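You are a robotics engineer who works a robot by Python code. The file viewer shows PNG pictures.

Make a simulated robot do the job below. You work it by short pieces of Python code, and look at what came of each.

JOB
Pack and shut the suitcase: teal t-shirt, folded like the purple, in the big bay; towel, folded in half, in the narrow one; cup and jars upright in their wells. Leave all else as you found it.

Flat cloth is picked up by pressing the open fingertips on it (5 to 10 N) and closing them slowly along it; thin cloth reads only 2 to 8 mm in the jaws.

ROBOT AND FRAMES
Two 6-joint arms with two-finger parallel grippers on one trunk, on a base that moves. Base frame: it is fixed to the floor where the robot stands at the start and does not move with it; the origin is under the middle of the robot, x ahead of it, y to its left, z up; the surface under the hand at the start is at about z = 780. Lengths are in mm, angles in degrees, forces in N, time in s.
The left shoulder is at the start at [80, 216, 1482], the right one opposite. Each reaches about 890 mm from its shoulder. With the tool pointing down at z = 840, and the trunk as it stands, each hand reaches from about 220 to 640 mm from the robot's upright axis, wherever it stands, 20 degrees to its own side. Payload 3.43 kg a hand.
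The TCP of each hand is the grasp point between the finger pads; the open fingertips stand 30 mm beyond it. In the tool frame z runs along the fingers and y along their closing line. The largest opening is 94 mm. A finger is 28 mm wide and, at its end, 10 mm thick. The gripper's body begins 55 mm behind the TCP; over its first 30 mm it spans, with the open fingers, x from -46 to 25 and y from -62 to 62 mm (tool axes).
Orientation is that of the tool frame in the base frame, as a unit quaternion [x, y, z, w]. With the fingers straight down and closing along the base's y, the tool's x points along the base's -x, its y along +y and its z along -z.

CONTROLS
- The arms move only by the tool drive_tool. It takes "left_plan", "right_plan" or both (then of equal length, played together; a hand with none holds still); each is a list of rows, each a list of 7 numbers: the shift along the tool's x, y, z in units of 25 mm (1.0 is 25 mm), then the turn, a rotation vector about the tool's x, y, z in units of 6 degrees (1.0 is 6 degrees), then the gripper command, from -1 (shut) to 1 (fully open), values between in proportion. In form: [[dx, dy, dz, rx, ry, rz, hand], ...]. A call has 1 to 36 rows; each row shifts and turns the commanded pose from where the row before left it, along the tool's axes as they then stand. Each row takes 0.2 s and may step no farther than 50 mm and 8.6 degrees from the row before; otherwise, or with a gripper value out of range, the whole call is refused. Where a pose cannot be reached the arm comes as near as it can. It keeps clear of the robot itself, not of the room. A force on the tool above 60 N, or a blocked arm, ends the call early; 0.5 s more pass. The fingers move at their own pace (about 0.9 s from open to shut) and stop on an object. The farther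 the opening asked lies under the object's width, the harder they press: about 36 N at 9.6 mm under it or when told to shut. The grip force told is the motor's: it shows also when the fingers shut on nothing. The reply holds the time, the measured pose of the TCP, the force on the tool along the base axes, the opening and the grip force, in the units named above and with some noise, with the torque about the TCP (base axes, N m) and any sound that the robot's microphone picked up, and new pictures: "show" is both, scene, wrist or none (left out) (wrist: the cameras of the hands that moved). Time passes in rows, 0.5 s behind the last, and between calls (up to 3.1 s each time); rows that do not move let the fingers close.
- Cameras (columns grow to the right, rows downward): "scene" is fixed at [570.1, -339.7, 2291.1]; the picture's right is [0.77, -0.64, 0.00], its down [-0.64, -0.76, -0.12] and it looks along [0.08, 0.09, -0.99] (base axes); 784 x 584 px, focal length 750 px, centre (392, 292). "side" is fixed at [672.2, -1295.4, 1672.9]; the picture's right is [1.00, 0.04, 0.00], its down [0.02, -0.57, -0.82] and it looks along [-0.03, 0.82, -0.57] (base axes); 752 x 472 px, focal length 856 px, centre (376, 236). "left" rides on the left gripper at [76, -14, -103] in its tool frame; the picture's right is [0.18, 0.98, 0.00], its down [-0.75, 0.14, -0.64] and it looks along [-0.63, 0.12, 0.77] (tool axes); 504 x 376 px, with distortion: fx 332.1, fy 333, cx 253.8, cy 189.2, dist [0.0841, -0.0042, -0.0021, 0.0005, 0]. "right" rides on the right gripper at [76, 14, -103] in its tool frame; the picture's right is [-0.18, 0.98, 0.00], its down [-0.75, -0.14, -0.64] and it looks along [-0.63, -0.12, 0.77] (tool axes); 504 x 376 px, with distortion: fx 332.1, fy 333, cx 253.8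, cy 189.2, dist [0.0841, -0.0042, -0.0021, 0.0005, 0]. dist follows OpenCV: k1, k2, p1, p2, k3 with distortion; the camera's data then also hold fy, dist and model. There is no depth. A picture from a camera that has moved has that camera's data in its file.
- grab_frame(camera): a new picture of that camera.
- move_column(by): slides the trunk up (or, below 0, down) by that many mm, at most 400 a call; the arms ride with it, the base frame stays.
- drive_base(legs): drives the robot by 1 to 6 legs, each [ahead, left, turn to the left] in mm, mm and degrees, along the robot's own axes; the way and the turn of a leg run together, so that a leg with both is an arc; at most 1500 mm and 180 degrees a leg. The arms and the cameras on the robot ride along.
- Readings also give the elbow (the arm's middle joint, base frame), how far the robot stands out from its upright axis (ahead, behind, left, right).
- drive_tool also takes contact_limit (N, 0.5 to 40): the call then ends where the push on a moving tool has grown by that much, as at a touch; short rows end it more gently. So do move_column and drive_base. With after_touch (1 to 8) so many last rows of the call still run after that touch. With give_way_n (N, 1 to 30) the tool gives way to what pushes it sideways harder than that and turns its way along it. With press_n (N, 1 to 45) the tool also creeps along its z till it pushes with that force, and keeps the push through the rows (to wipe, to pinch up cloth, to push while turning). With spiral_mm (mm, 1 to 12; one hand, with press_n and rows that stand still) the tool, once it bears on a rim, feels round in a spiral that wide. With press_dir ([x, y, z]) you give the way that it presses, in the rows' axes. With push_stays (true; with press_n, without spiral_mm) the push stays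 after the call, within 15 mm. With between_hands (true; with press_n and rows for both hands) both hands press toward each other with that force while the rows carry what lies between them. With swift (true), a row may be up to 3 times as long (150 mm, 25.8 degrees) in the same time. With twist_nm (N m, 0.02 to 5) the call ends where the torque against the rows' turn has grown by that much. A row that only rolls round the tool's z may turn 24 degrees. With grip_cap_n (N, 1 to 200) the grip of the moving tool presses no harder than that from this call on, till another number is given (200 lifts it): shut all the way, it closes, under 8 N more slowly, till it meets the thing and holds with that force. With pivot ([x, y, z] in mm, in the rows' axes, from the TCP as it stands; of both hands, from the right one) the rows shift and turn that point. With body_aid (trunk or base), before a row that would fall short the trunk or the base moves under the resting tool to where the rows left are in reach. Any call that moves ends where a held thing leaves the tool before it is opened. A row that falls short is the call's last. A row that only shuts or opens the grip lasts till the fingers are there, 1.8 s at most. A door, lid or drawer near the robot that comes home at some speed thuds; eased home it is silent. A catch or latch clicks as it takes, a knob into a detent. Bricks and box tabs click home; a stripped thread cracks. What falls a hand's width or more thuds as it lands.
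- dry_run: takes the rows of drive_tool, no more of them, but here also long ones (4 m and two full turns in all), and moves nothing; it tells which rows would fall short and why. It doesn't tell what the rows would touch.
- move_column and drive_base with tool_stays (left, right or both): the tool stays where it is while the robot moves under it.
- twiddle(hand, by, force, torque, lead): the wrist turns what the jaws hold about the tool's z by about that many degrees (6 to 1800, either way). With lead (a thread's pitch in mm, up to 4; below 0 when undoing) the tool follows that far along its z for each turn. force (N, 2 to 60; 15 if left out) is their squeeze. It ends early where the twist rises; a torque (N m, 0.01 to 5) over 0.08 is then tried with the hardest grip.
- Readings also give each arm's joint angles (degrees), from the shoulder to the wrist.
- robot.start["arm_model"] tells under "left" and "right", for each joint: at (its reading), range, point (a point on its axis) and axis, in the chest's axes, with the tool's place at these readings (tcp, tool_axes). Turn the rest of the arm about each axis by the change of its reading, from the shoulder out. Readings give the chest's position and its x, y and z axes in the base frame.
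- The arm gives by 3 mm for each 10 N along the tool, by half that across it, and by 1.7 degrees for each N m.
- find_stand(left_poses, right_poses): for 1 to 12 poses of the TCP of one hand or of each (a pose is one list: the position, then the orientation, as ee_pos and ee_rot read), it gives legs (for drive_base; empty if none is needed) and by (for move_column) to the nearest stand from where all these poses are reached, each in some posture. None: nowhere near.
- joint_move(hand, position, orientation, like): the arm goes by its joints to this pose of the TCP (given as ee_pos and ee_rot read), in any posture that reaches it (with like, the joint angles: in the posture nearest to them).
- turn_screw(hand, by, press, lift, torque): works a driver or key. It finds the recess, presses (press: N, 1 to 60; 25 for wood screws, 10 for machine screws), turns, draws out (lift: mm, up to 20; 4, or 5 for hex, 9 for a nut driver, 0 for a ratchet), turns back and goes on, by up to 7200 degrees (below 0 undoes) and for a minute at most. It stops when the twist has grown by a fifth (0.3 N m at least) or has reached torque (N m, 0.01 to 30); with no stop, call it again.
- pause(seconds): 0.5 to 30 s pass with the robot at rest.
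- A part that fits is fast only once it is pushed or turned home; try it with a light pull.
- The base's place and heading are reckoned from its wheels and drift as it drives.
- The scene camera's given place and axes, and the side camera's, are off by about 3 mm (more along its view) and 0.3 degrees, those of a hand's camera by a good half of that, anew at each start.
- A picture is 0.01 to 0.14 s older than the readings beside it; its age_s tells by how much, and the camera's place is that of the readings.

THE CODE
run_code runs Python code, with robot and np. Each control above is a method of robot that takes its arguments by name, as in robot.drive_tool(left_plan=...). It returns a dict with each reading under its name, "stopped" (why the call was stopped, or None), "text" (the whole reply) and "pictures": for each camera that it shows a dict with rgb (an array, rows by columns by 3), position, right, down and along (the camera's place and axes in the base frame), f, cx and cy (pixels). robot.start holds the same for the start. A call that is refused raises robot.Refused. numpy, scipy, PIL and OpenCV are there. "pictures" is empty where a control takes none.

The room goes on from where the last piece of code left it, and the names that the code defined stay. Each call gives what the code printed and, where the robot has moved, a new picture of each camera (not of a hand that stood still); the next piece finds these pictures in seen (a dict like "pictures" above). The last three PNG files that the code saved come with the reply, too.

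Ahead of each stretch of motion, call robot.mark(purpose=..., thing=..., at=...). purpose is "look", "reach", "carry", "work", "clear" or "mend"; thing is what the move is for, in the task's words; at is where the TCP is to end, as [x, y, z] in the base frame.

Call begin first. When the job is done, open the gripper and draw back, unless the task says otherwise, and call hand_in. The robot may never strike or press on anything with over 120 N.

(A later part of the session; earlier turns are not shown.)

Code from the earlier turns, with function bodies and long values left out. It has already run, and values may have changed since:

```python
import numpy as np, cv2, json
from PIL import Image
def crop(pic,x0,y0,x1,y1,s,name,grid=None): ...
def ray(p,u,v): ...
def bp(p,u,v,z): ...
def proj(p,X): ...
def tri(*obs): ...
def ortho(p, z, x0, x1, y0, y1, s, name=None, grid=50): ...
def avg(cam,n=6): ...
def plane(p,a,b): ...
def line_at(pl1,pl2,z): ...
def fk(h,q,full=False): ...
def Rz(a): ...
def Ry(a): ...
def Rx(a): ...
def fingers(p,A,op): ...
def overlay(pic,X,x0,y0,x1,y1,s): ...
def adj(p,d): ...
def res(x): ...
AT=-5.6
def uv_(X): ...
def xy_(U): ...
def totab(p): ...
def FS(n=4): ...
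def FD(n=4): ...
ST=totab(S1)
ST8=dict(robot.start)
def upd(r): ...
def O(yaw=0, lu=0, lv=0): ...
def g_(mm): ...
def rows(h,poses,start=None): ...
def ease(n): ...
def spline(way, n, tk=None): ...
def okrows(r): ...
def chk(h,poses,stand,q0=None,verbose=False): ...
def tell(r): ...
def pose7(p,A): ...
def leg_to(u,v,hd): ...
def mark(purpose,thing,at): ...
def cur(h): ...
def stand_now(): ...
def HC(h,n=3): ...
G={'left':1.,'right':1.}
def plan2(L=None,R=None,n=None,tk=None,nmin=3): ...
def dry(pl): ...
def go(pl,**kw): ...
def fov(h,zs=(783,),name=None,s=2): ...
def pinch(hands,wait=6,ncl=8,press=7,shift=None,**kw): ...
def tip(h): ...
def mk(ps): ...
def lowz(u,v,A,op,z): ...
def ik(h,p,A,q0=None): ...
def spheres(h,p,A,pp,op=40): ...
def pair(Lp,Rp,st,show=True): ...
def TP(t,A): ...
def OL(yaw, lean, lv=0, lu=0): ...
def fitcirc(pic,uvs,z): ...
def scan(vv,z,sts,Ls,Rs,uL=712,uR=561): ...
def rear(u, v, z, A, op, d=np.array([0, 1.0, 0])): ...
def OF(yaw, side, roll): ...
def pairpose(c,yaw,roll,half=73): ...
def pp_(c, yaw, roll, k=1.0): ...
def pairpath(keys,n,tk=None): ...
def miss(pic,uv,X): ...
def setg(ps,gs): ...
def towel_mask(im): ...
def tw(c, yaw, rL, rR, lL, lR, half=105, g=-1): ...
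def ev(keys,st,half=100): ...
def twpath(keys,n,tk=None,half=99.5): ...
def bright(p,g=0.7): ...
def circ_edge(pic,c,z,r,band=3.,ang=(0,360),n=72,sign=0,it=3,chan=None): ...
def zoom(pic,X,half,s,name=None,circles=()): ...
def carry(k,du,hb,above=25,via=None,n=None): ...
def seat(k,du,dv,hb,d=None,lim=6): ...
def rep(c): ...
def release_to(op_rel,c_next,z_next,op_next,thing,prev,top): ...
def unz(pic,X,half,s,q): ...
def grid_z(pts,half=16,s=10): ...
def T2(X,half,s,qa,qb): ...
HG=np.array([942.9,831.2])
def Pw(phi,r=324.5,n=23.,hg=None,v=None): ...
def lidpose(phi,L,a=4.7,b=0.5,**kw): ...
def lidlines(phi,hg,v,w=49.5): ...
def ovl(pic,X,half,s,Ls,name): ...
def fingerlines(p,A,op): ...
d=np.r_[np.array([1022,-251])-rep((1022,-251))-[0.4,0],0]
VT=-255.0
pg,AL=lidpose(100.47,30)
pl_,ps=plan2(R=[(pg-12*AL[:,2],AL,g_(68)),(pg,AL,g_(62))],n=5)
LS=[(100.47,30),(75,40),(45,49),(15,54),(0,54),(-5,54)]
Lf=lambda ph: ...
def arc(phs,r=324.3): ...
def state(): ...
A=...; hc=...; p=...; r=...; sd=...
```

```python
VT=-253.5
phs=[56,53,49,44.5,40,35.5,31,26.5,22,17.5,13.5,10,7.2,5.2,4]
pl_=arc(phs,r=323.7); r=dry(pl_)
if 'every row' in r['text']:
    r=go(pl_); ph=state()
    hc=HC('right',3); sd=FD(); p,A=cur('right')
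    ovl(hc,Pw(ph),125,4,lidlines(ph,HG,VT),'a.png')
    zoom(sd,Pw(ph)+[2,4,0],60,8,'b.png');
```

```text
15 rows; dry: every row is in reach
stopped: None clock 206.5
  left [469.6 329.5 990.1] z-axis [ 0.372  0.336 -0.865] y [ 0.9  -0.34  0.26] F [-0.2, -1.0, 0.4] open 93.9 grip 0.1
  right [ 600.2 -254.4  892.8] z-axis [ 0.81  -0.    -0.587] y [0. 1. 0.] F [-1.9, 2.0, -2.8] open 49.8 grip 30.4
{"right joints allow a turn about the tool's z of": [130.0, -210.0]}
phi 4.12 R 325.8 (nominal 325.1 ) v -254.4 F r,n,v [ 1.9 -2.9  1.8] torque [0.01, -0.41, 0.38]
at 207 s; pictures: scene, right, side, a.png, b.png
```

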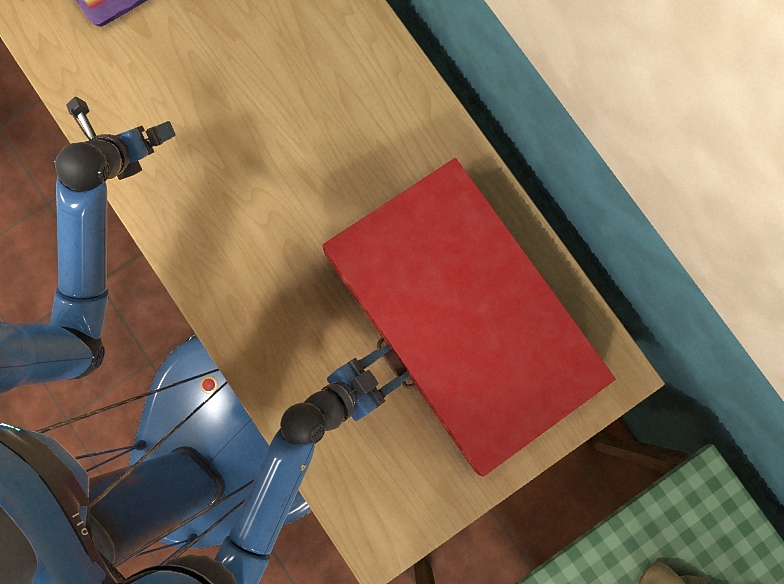

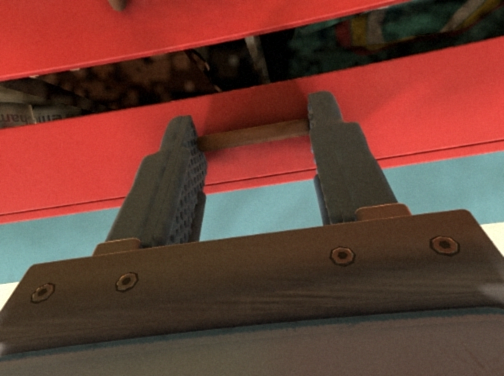

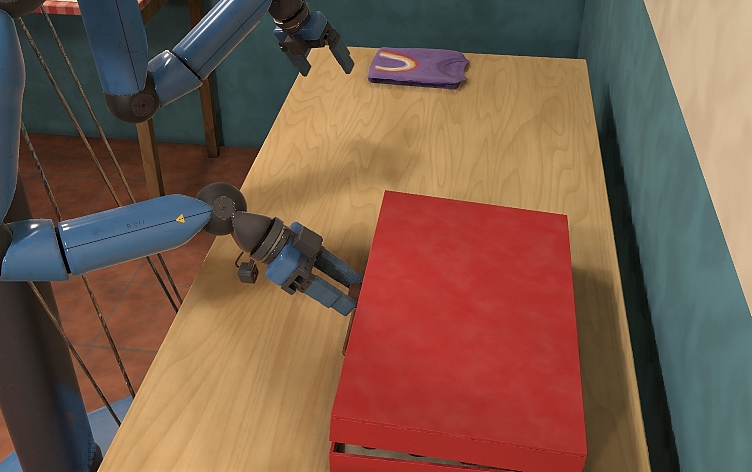

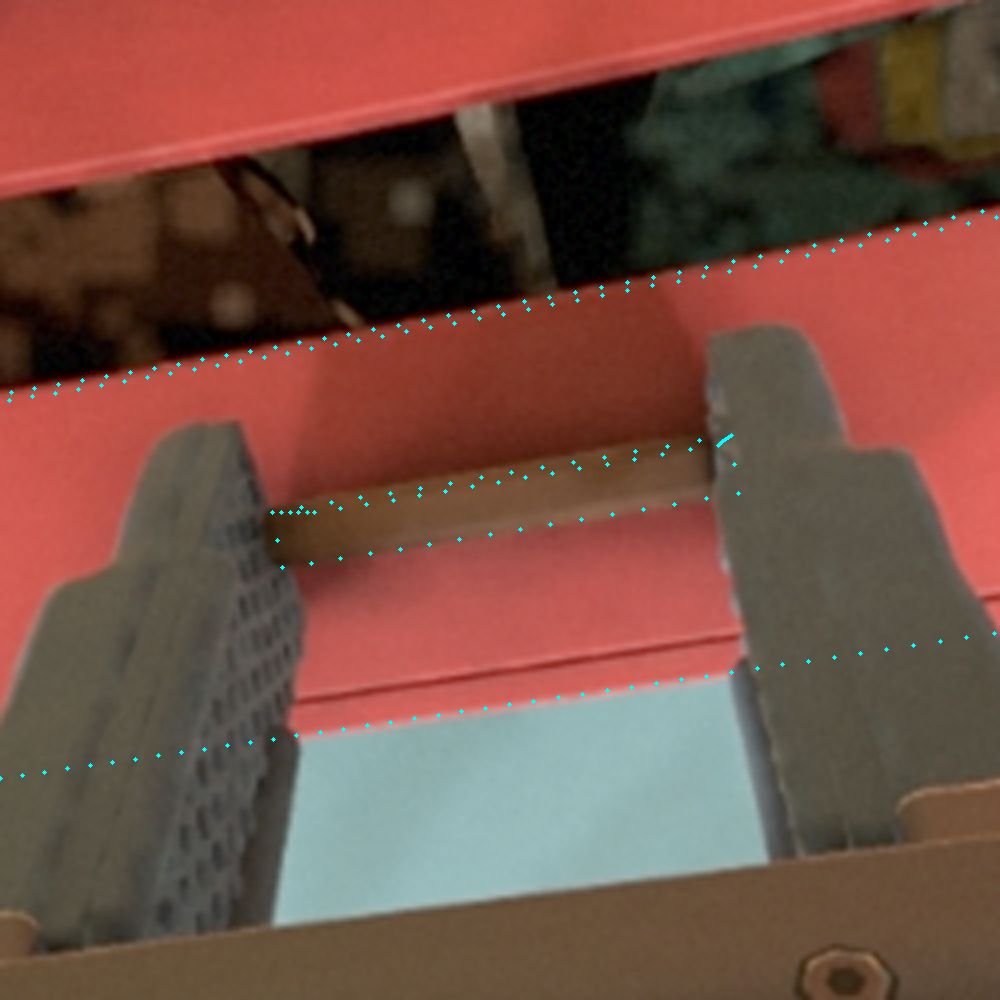

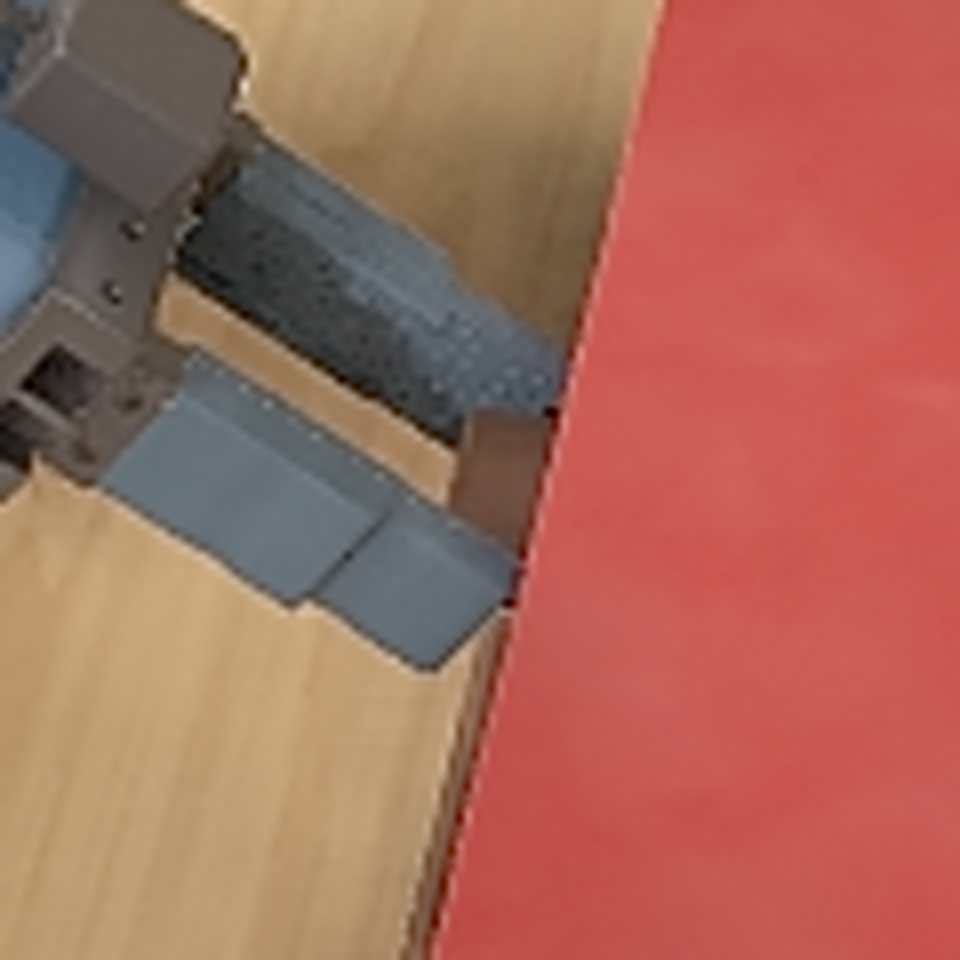

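```python
VT=-254.2
phs=[3.3,2.5,1.7,1.1,0.6,0.2,-0.2,-0.5,-0.8]
r=go(arc(phs,r=325.0),contact_limit=8); ph=state(); print([l for l in r['text'].split('\n') if 'sound' in l.lower() or 'click' in l.lower() or 'thud' in l.lower()])
hc=HC('right',3); sd=FD()
Image.fromarray(cv2.resize(bright(hc)['rgb'],None,fx=2.5,fy=2.5,interpolation=cv2.INTER_CUBIC)).save('a.png')
zoom(sd,(660,-512,850),50,9,'b.png');
```

```text
stopped: stopped in row 9 (right hand): the force on the tool changed by as much as was asked; the commanded pose now lies on the row's line, as far along as the tool got clock 209.0
  left [469.4 329.3 990.2] z-axis [ 0.372  0.336 -0.865] y [ 0.9  -0.34  0.26] F [-0.5, -1.1, 1.3] open 93.9 grip 0.1
  right [ 597.8 -254.3  868.8] z-axis [ 0.809 -0.003 -0.588] y [ 0.  1. -0.] F [-0.8, -5.0, -2.7] open 49.8 grip 29.4
{"right joints allow a turn about the tool's z of": [120.0, -220.0], 'stopped in row 9 (right hand)': "the force on the tool changed by as much as was asked; the commanded pose now lies on the row's line, as far along as the tool got"}
phi -0.13 R 325.7 (nominal 325.1 ) v -254.4 F r,n,v [ 0.3 -2.7 -5.1] torque [0.32, -0.22, 0.93]
[]
at 209 s; pictures: scene, right, side, a.png, b.png
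```

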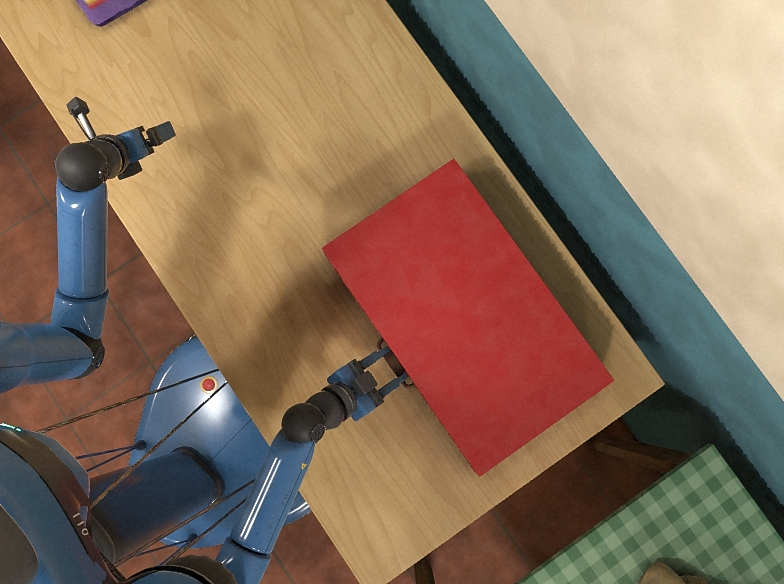

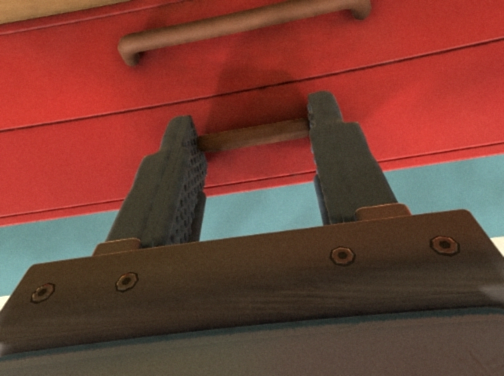

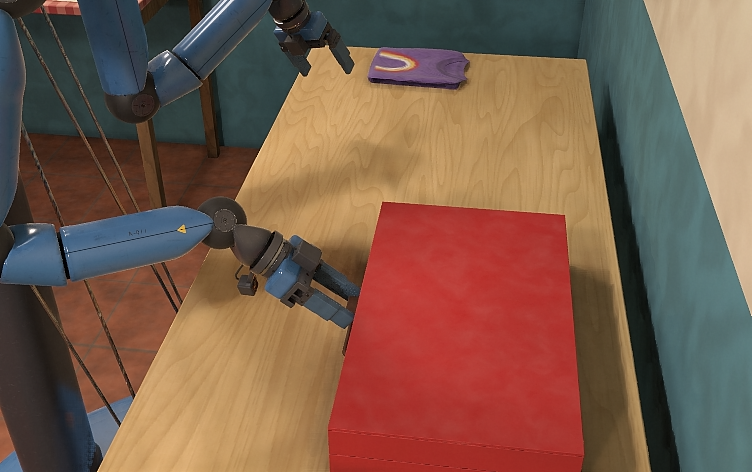

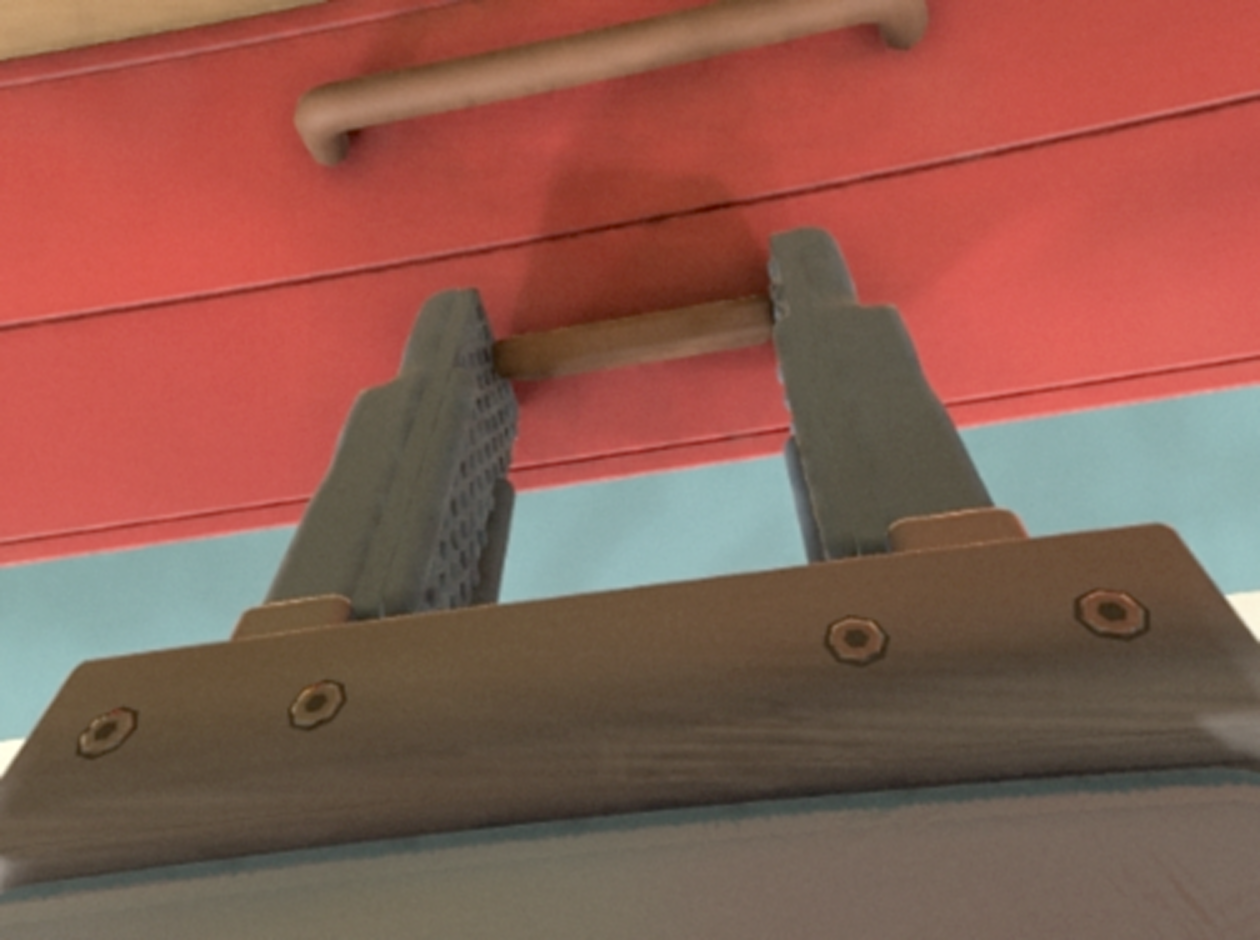

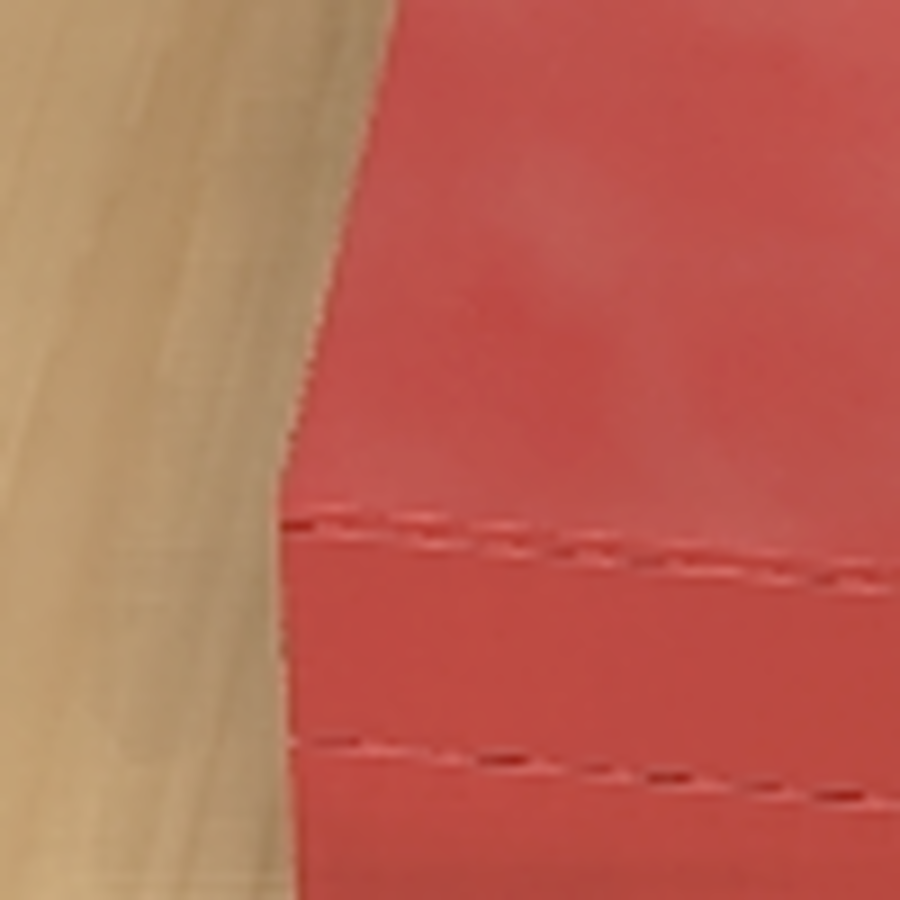

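```python
p,A=cur('right'); t=tip('right')
G['right']=g_(64)
way=[(p-32*A[:,2],A,g_(80)),(*TP((535,-330,945),O(0,35)),1)]
pl_,ps=plan2(R=way,nmin=7); r=dry(pl_)
if 'every row' in r['text']:
    mark('clear','suitcase lid',way[-1][0])
    go({'right_plan':[[0,0,0,0,0,0,g_(64)]]})
    p,A=cur('right'); way[0]=(p-32*A[:,2],A,g_(80))
    r=go(plan2(R=way,nmin=7)[0])
    sc=FS(); sd=FD()
    a=ortho(sc,830,330,1100,-620,820,.85,grid=0); b=ortho(ST,830,330,1100,-620,820,.85,grid=0)
    Image.fromarray(np.vstack([a,b])).save('a.png')
    zoom(sd,(790,-512,830),150,3,'b.png');
else:
    G['right']=-1
```

```text
7 rows; dry: every row is in reach
stopped: None clock 209.7
  left [469.7 330.  989.8] z-axis [ 0.37   0.337 -0.865] y [ 0.91 -0.34  0.25] F [-0.5, -1.2, 1.3] open 93.9 grip 0.1
  right [ 598.6 -253.1  868.9] z-axis [ 0.805  0.001 -0.594] y [0.   1.   0.01] F [-1.0, -1.0, -2.3] open 63.8 grip 0.0
{'left_mean force': [-0.5, -1.2, 1.37], 'right_mean force': [-1.73, -2.26, -2.45], "right joints allow a turn about the tool's z of": [120.0, -220.0]}
stopped: None clock 211.5
  left [469.8 329.9 989.7] z-axis [ 0.37   0.337 -0.865] y [ 0.91 -0.34  0.25] F [-0.9, -1.2, 0.8] open 93.9 grip 0.0
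  right [ 517.6 -330.9  969.1] z-axis [ 0.578  0.01  -0.816] y [-0.01  1.    0.  ] F [1.6, 1.4, -3.7] open 92.7 grip 0.0
{"right joints allow a turn about the tool's z of": [160.0, -180.0]}
at 212 s; pictures: scene, right, side, a.png, b.png
```

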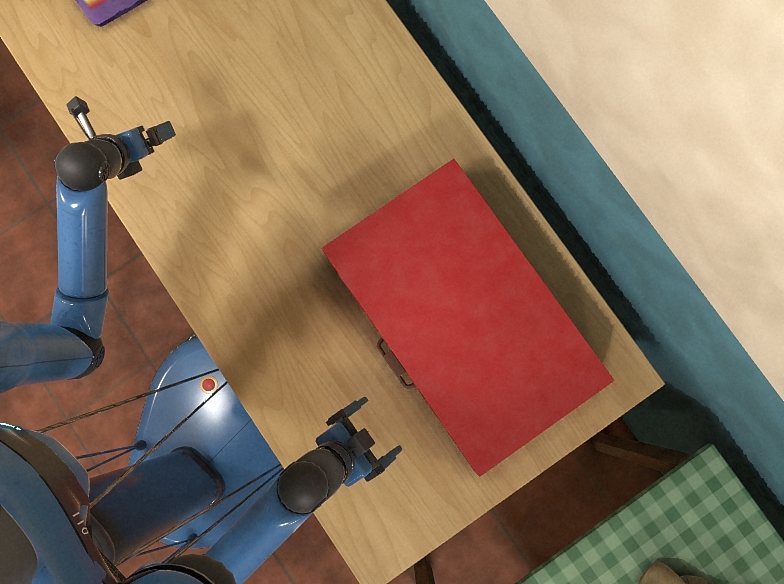

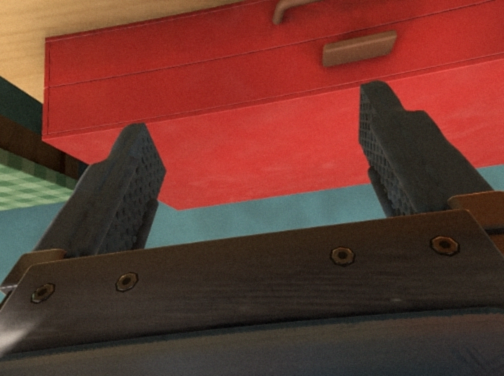

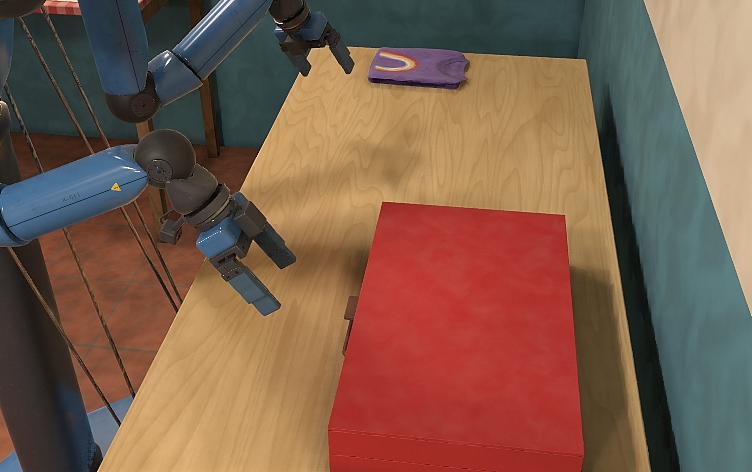

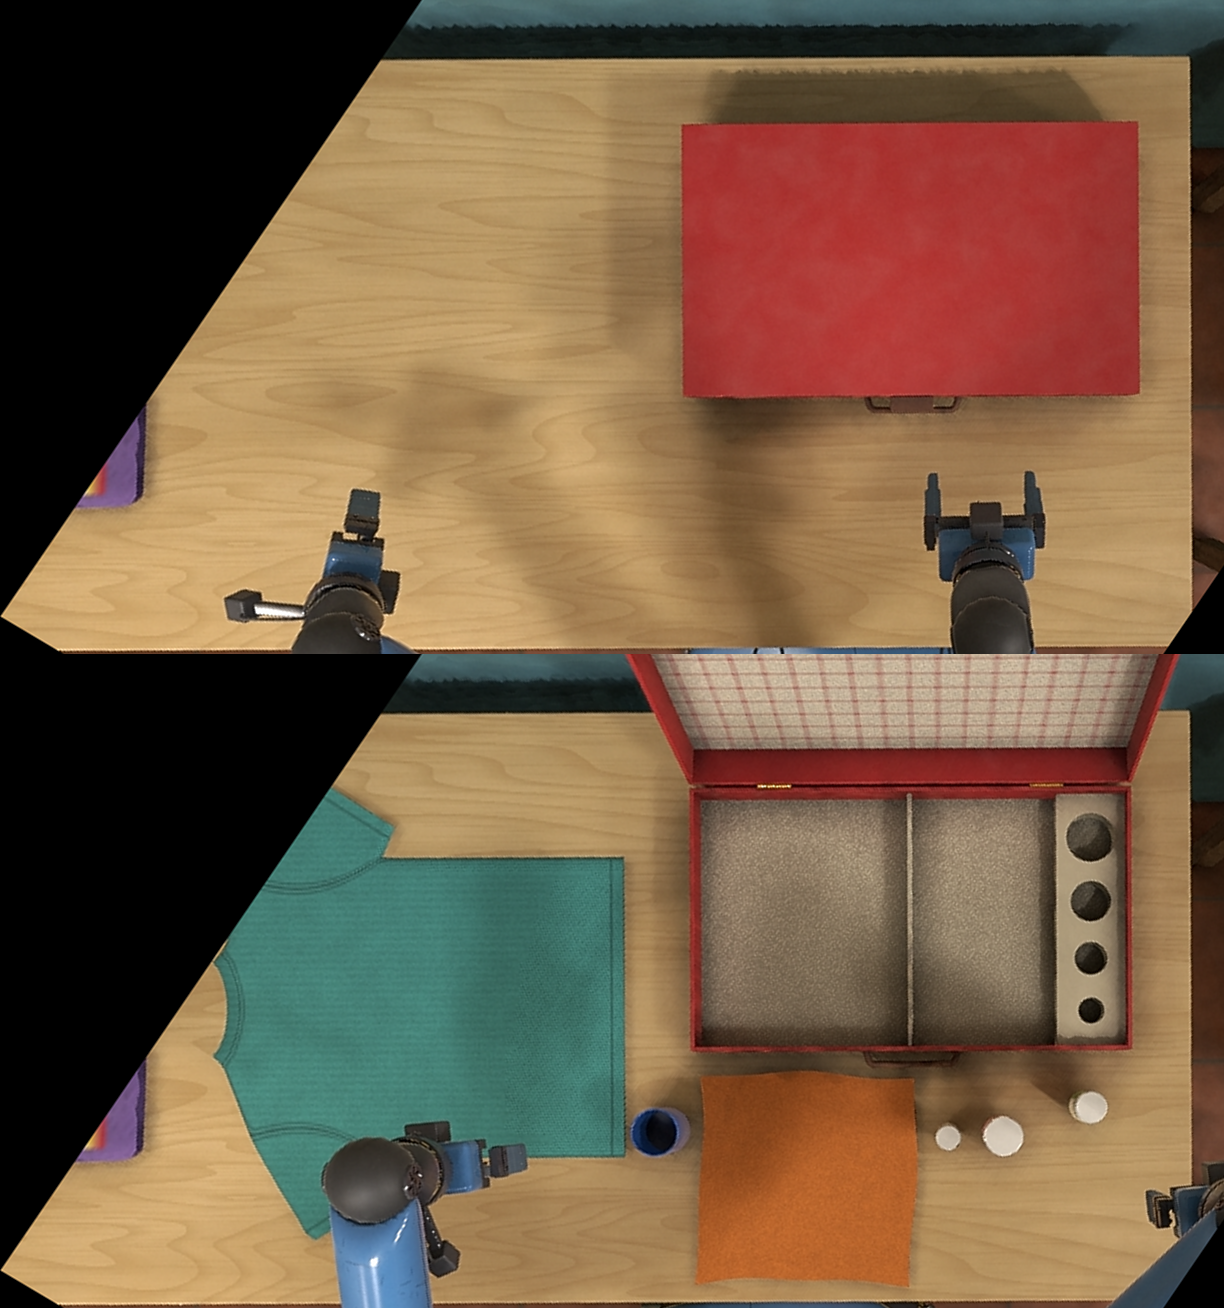

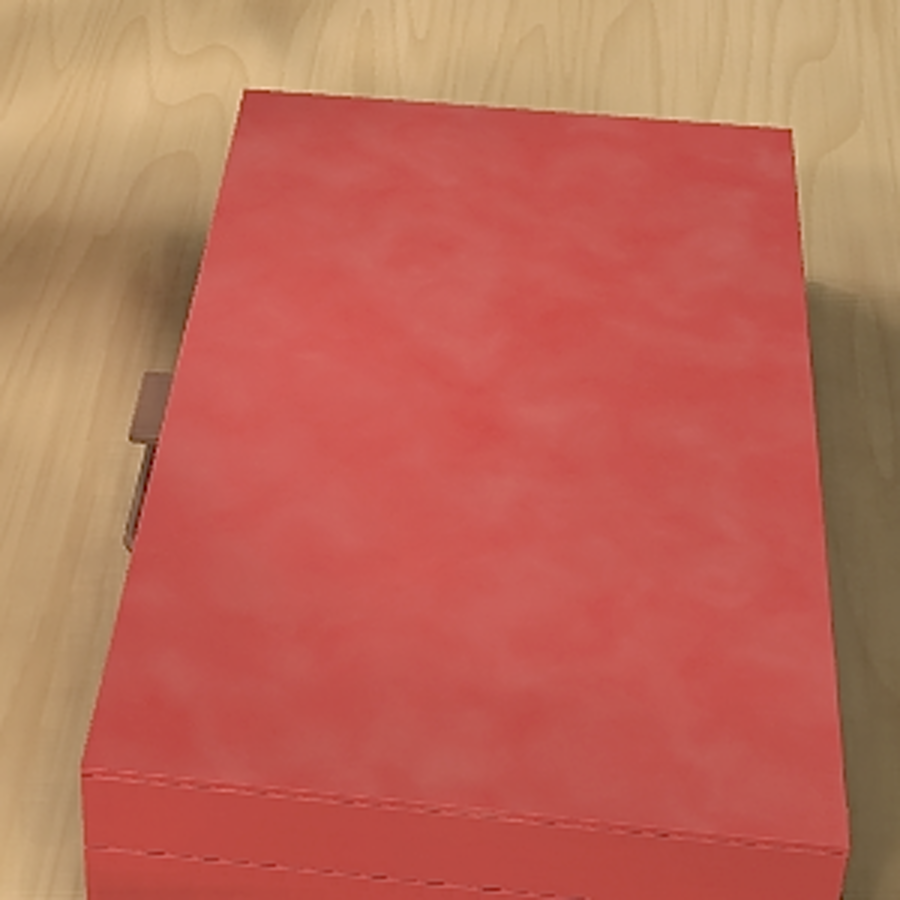

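Request:
hand_in()

```text
Handed in.
```

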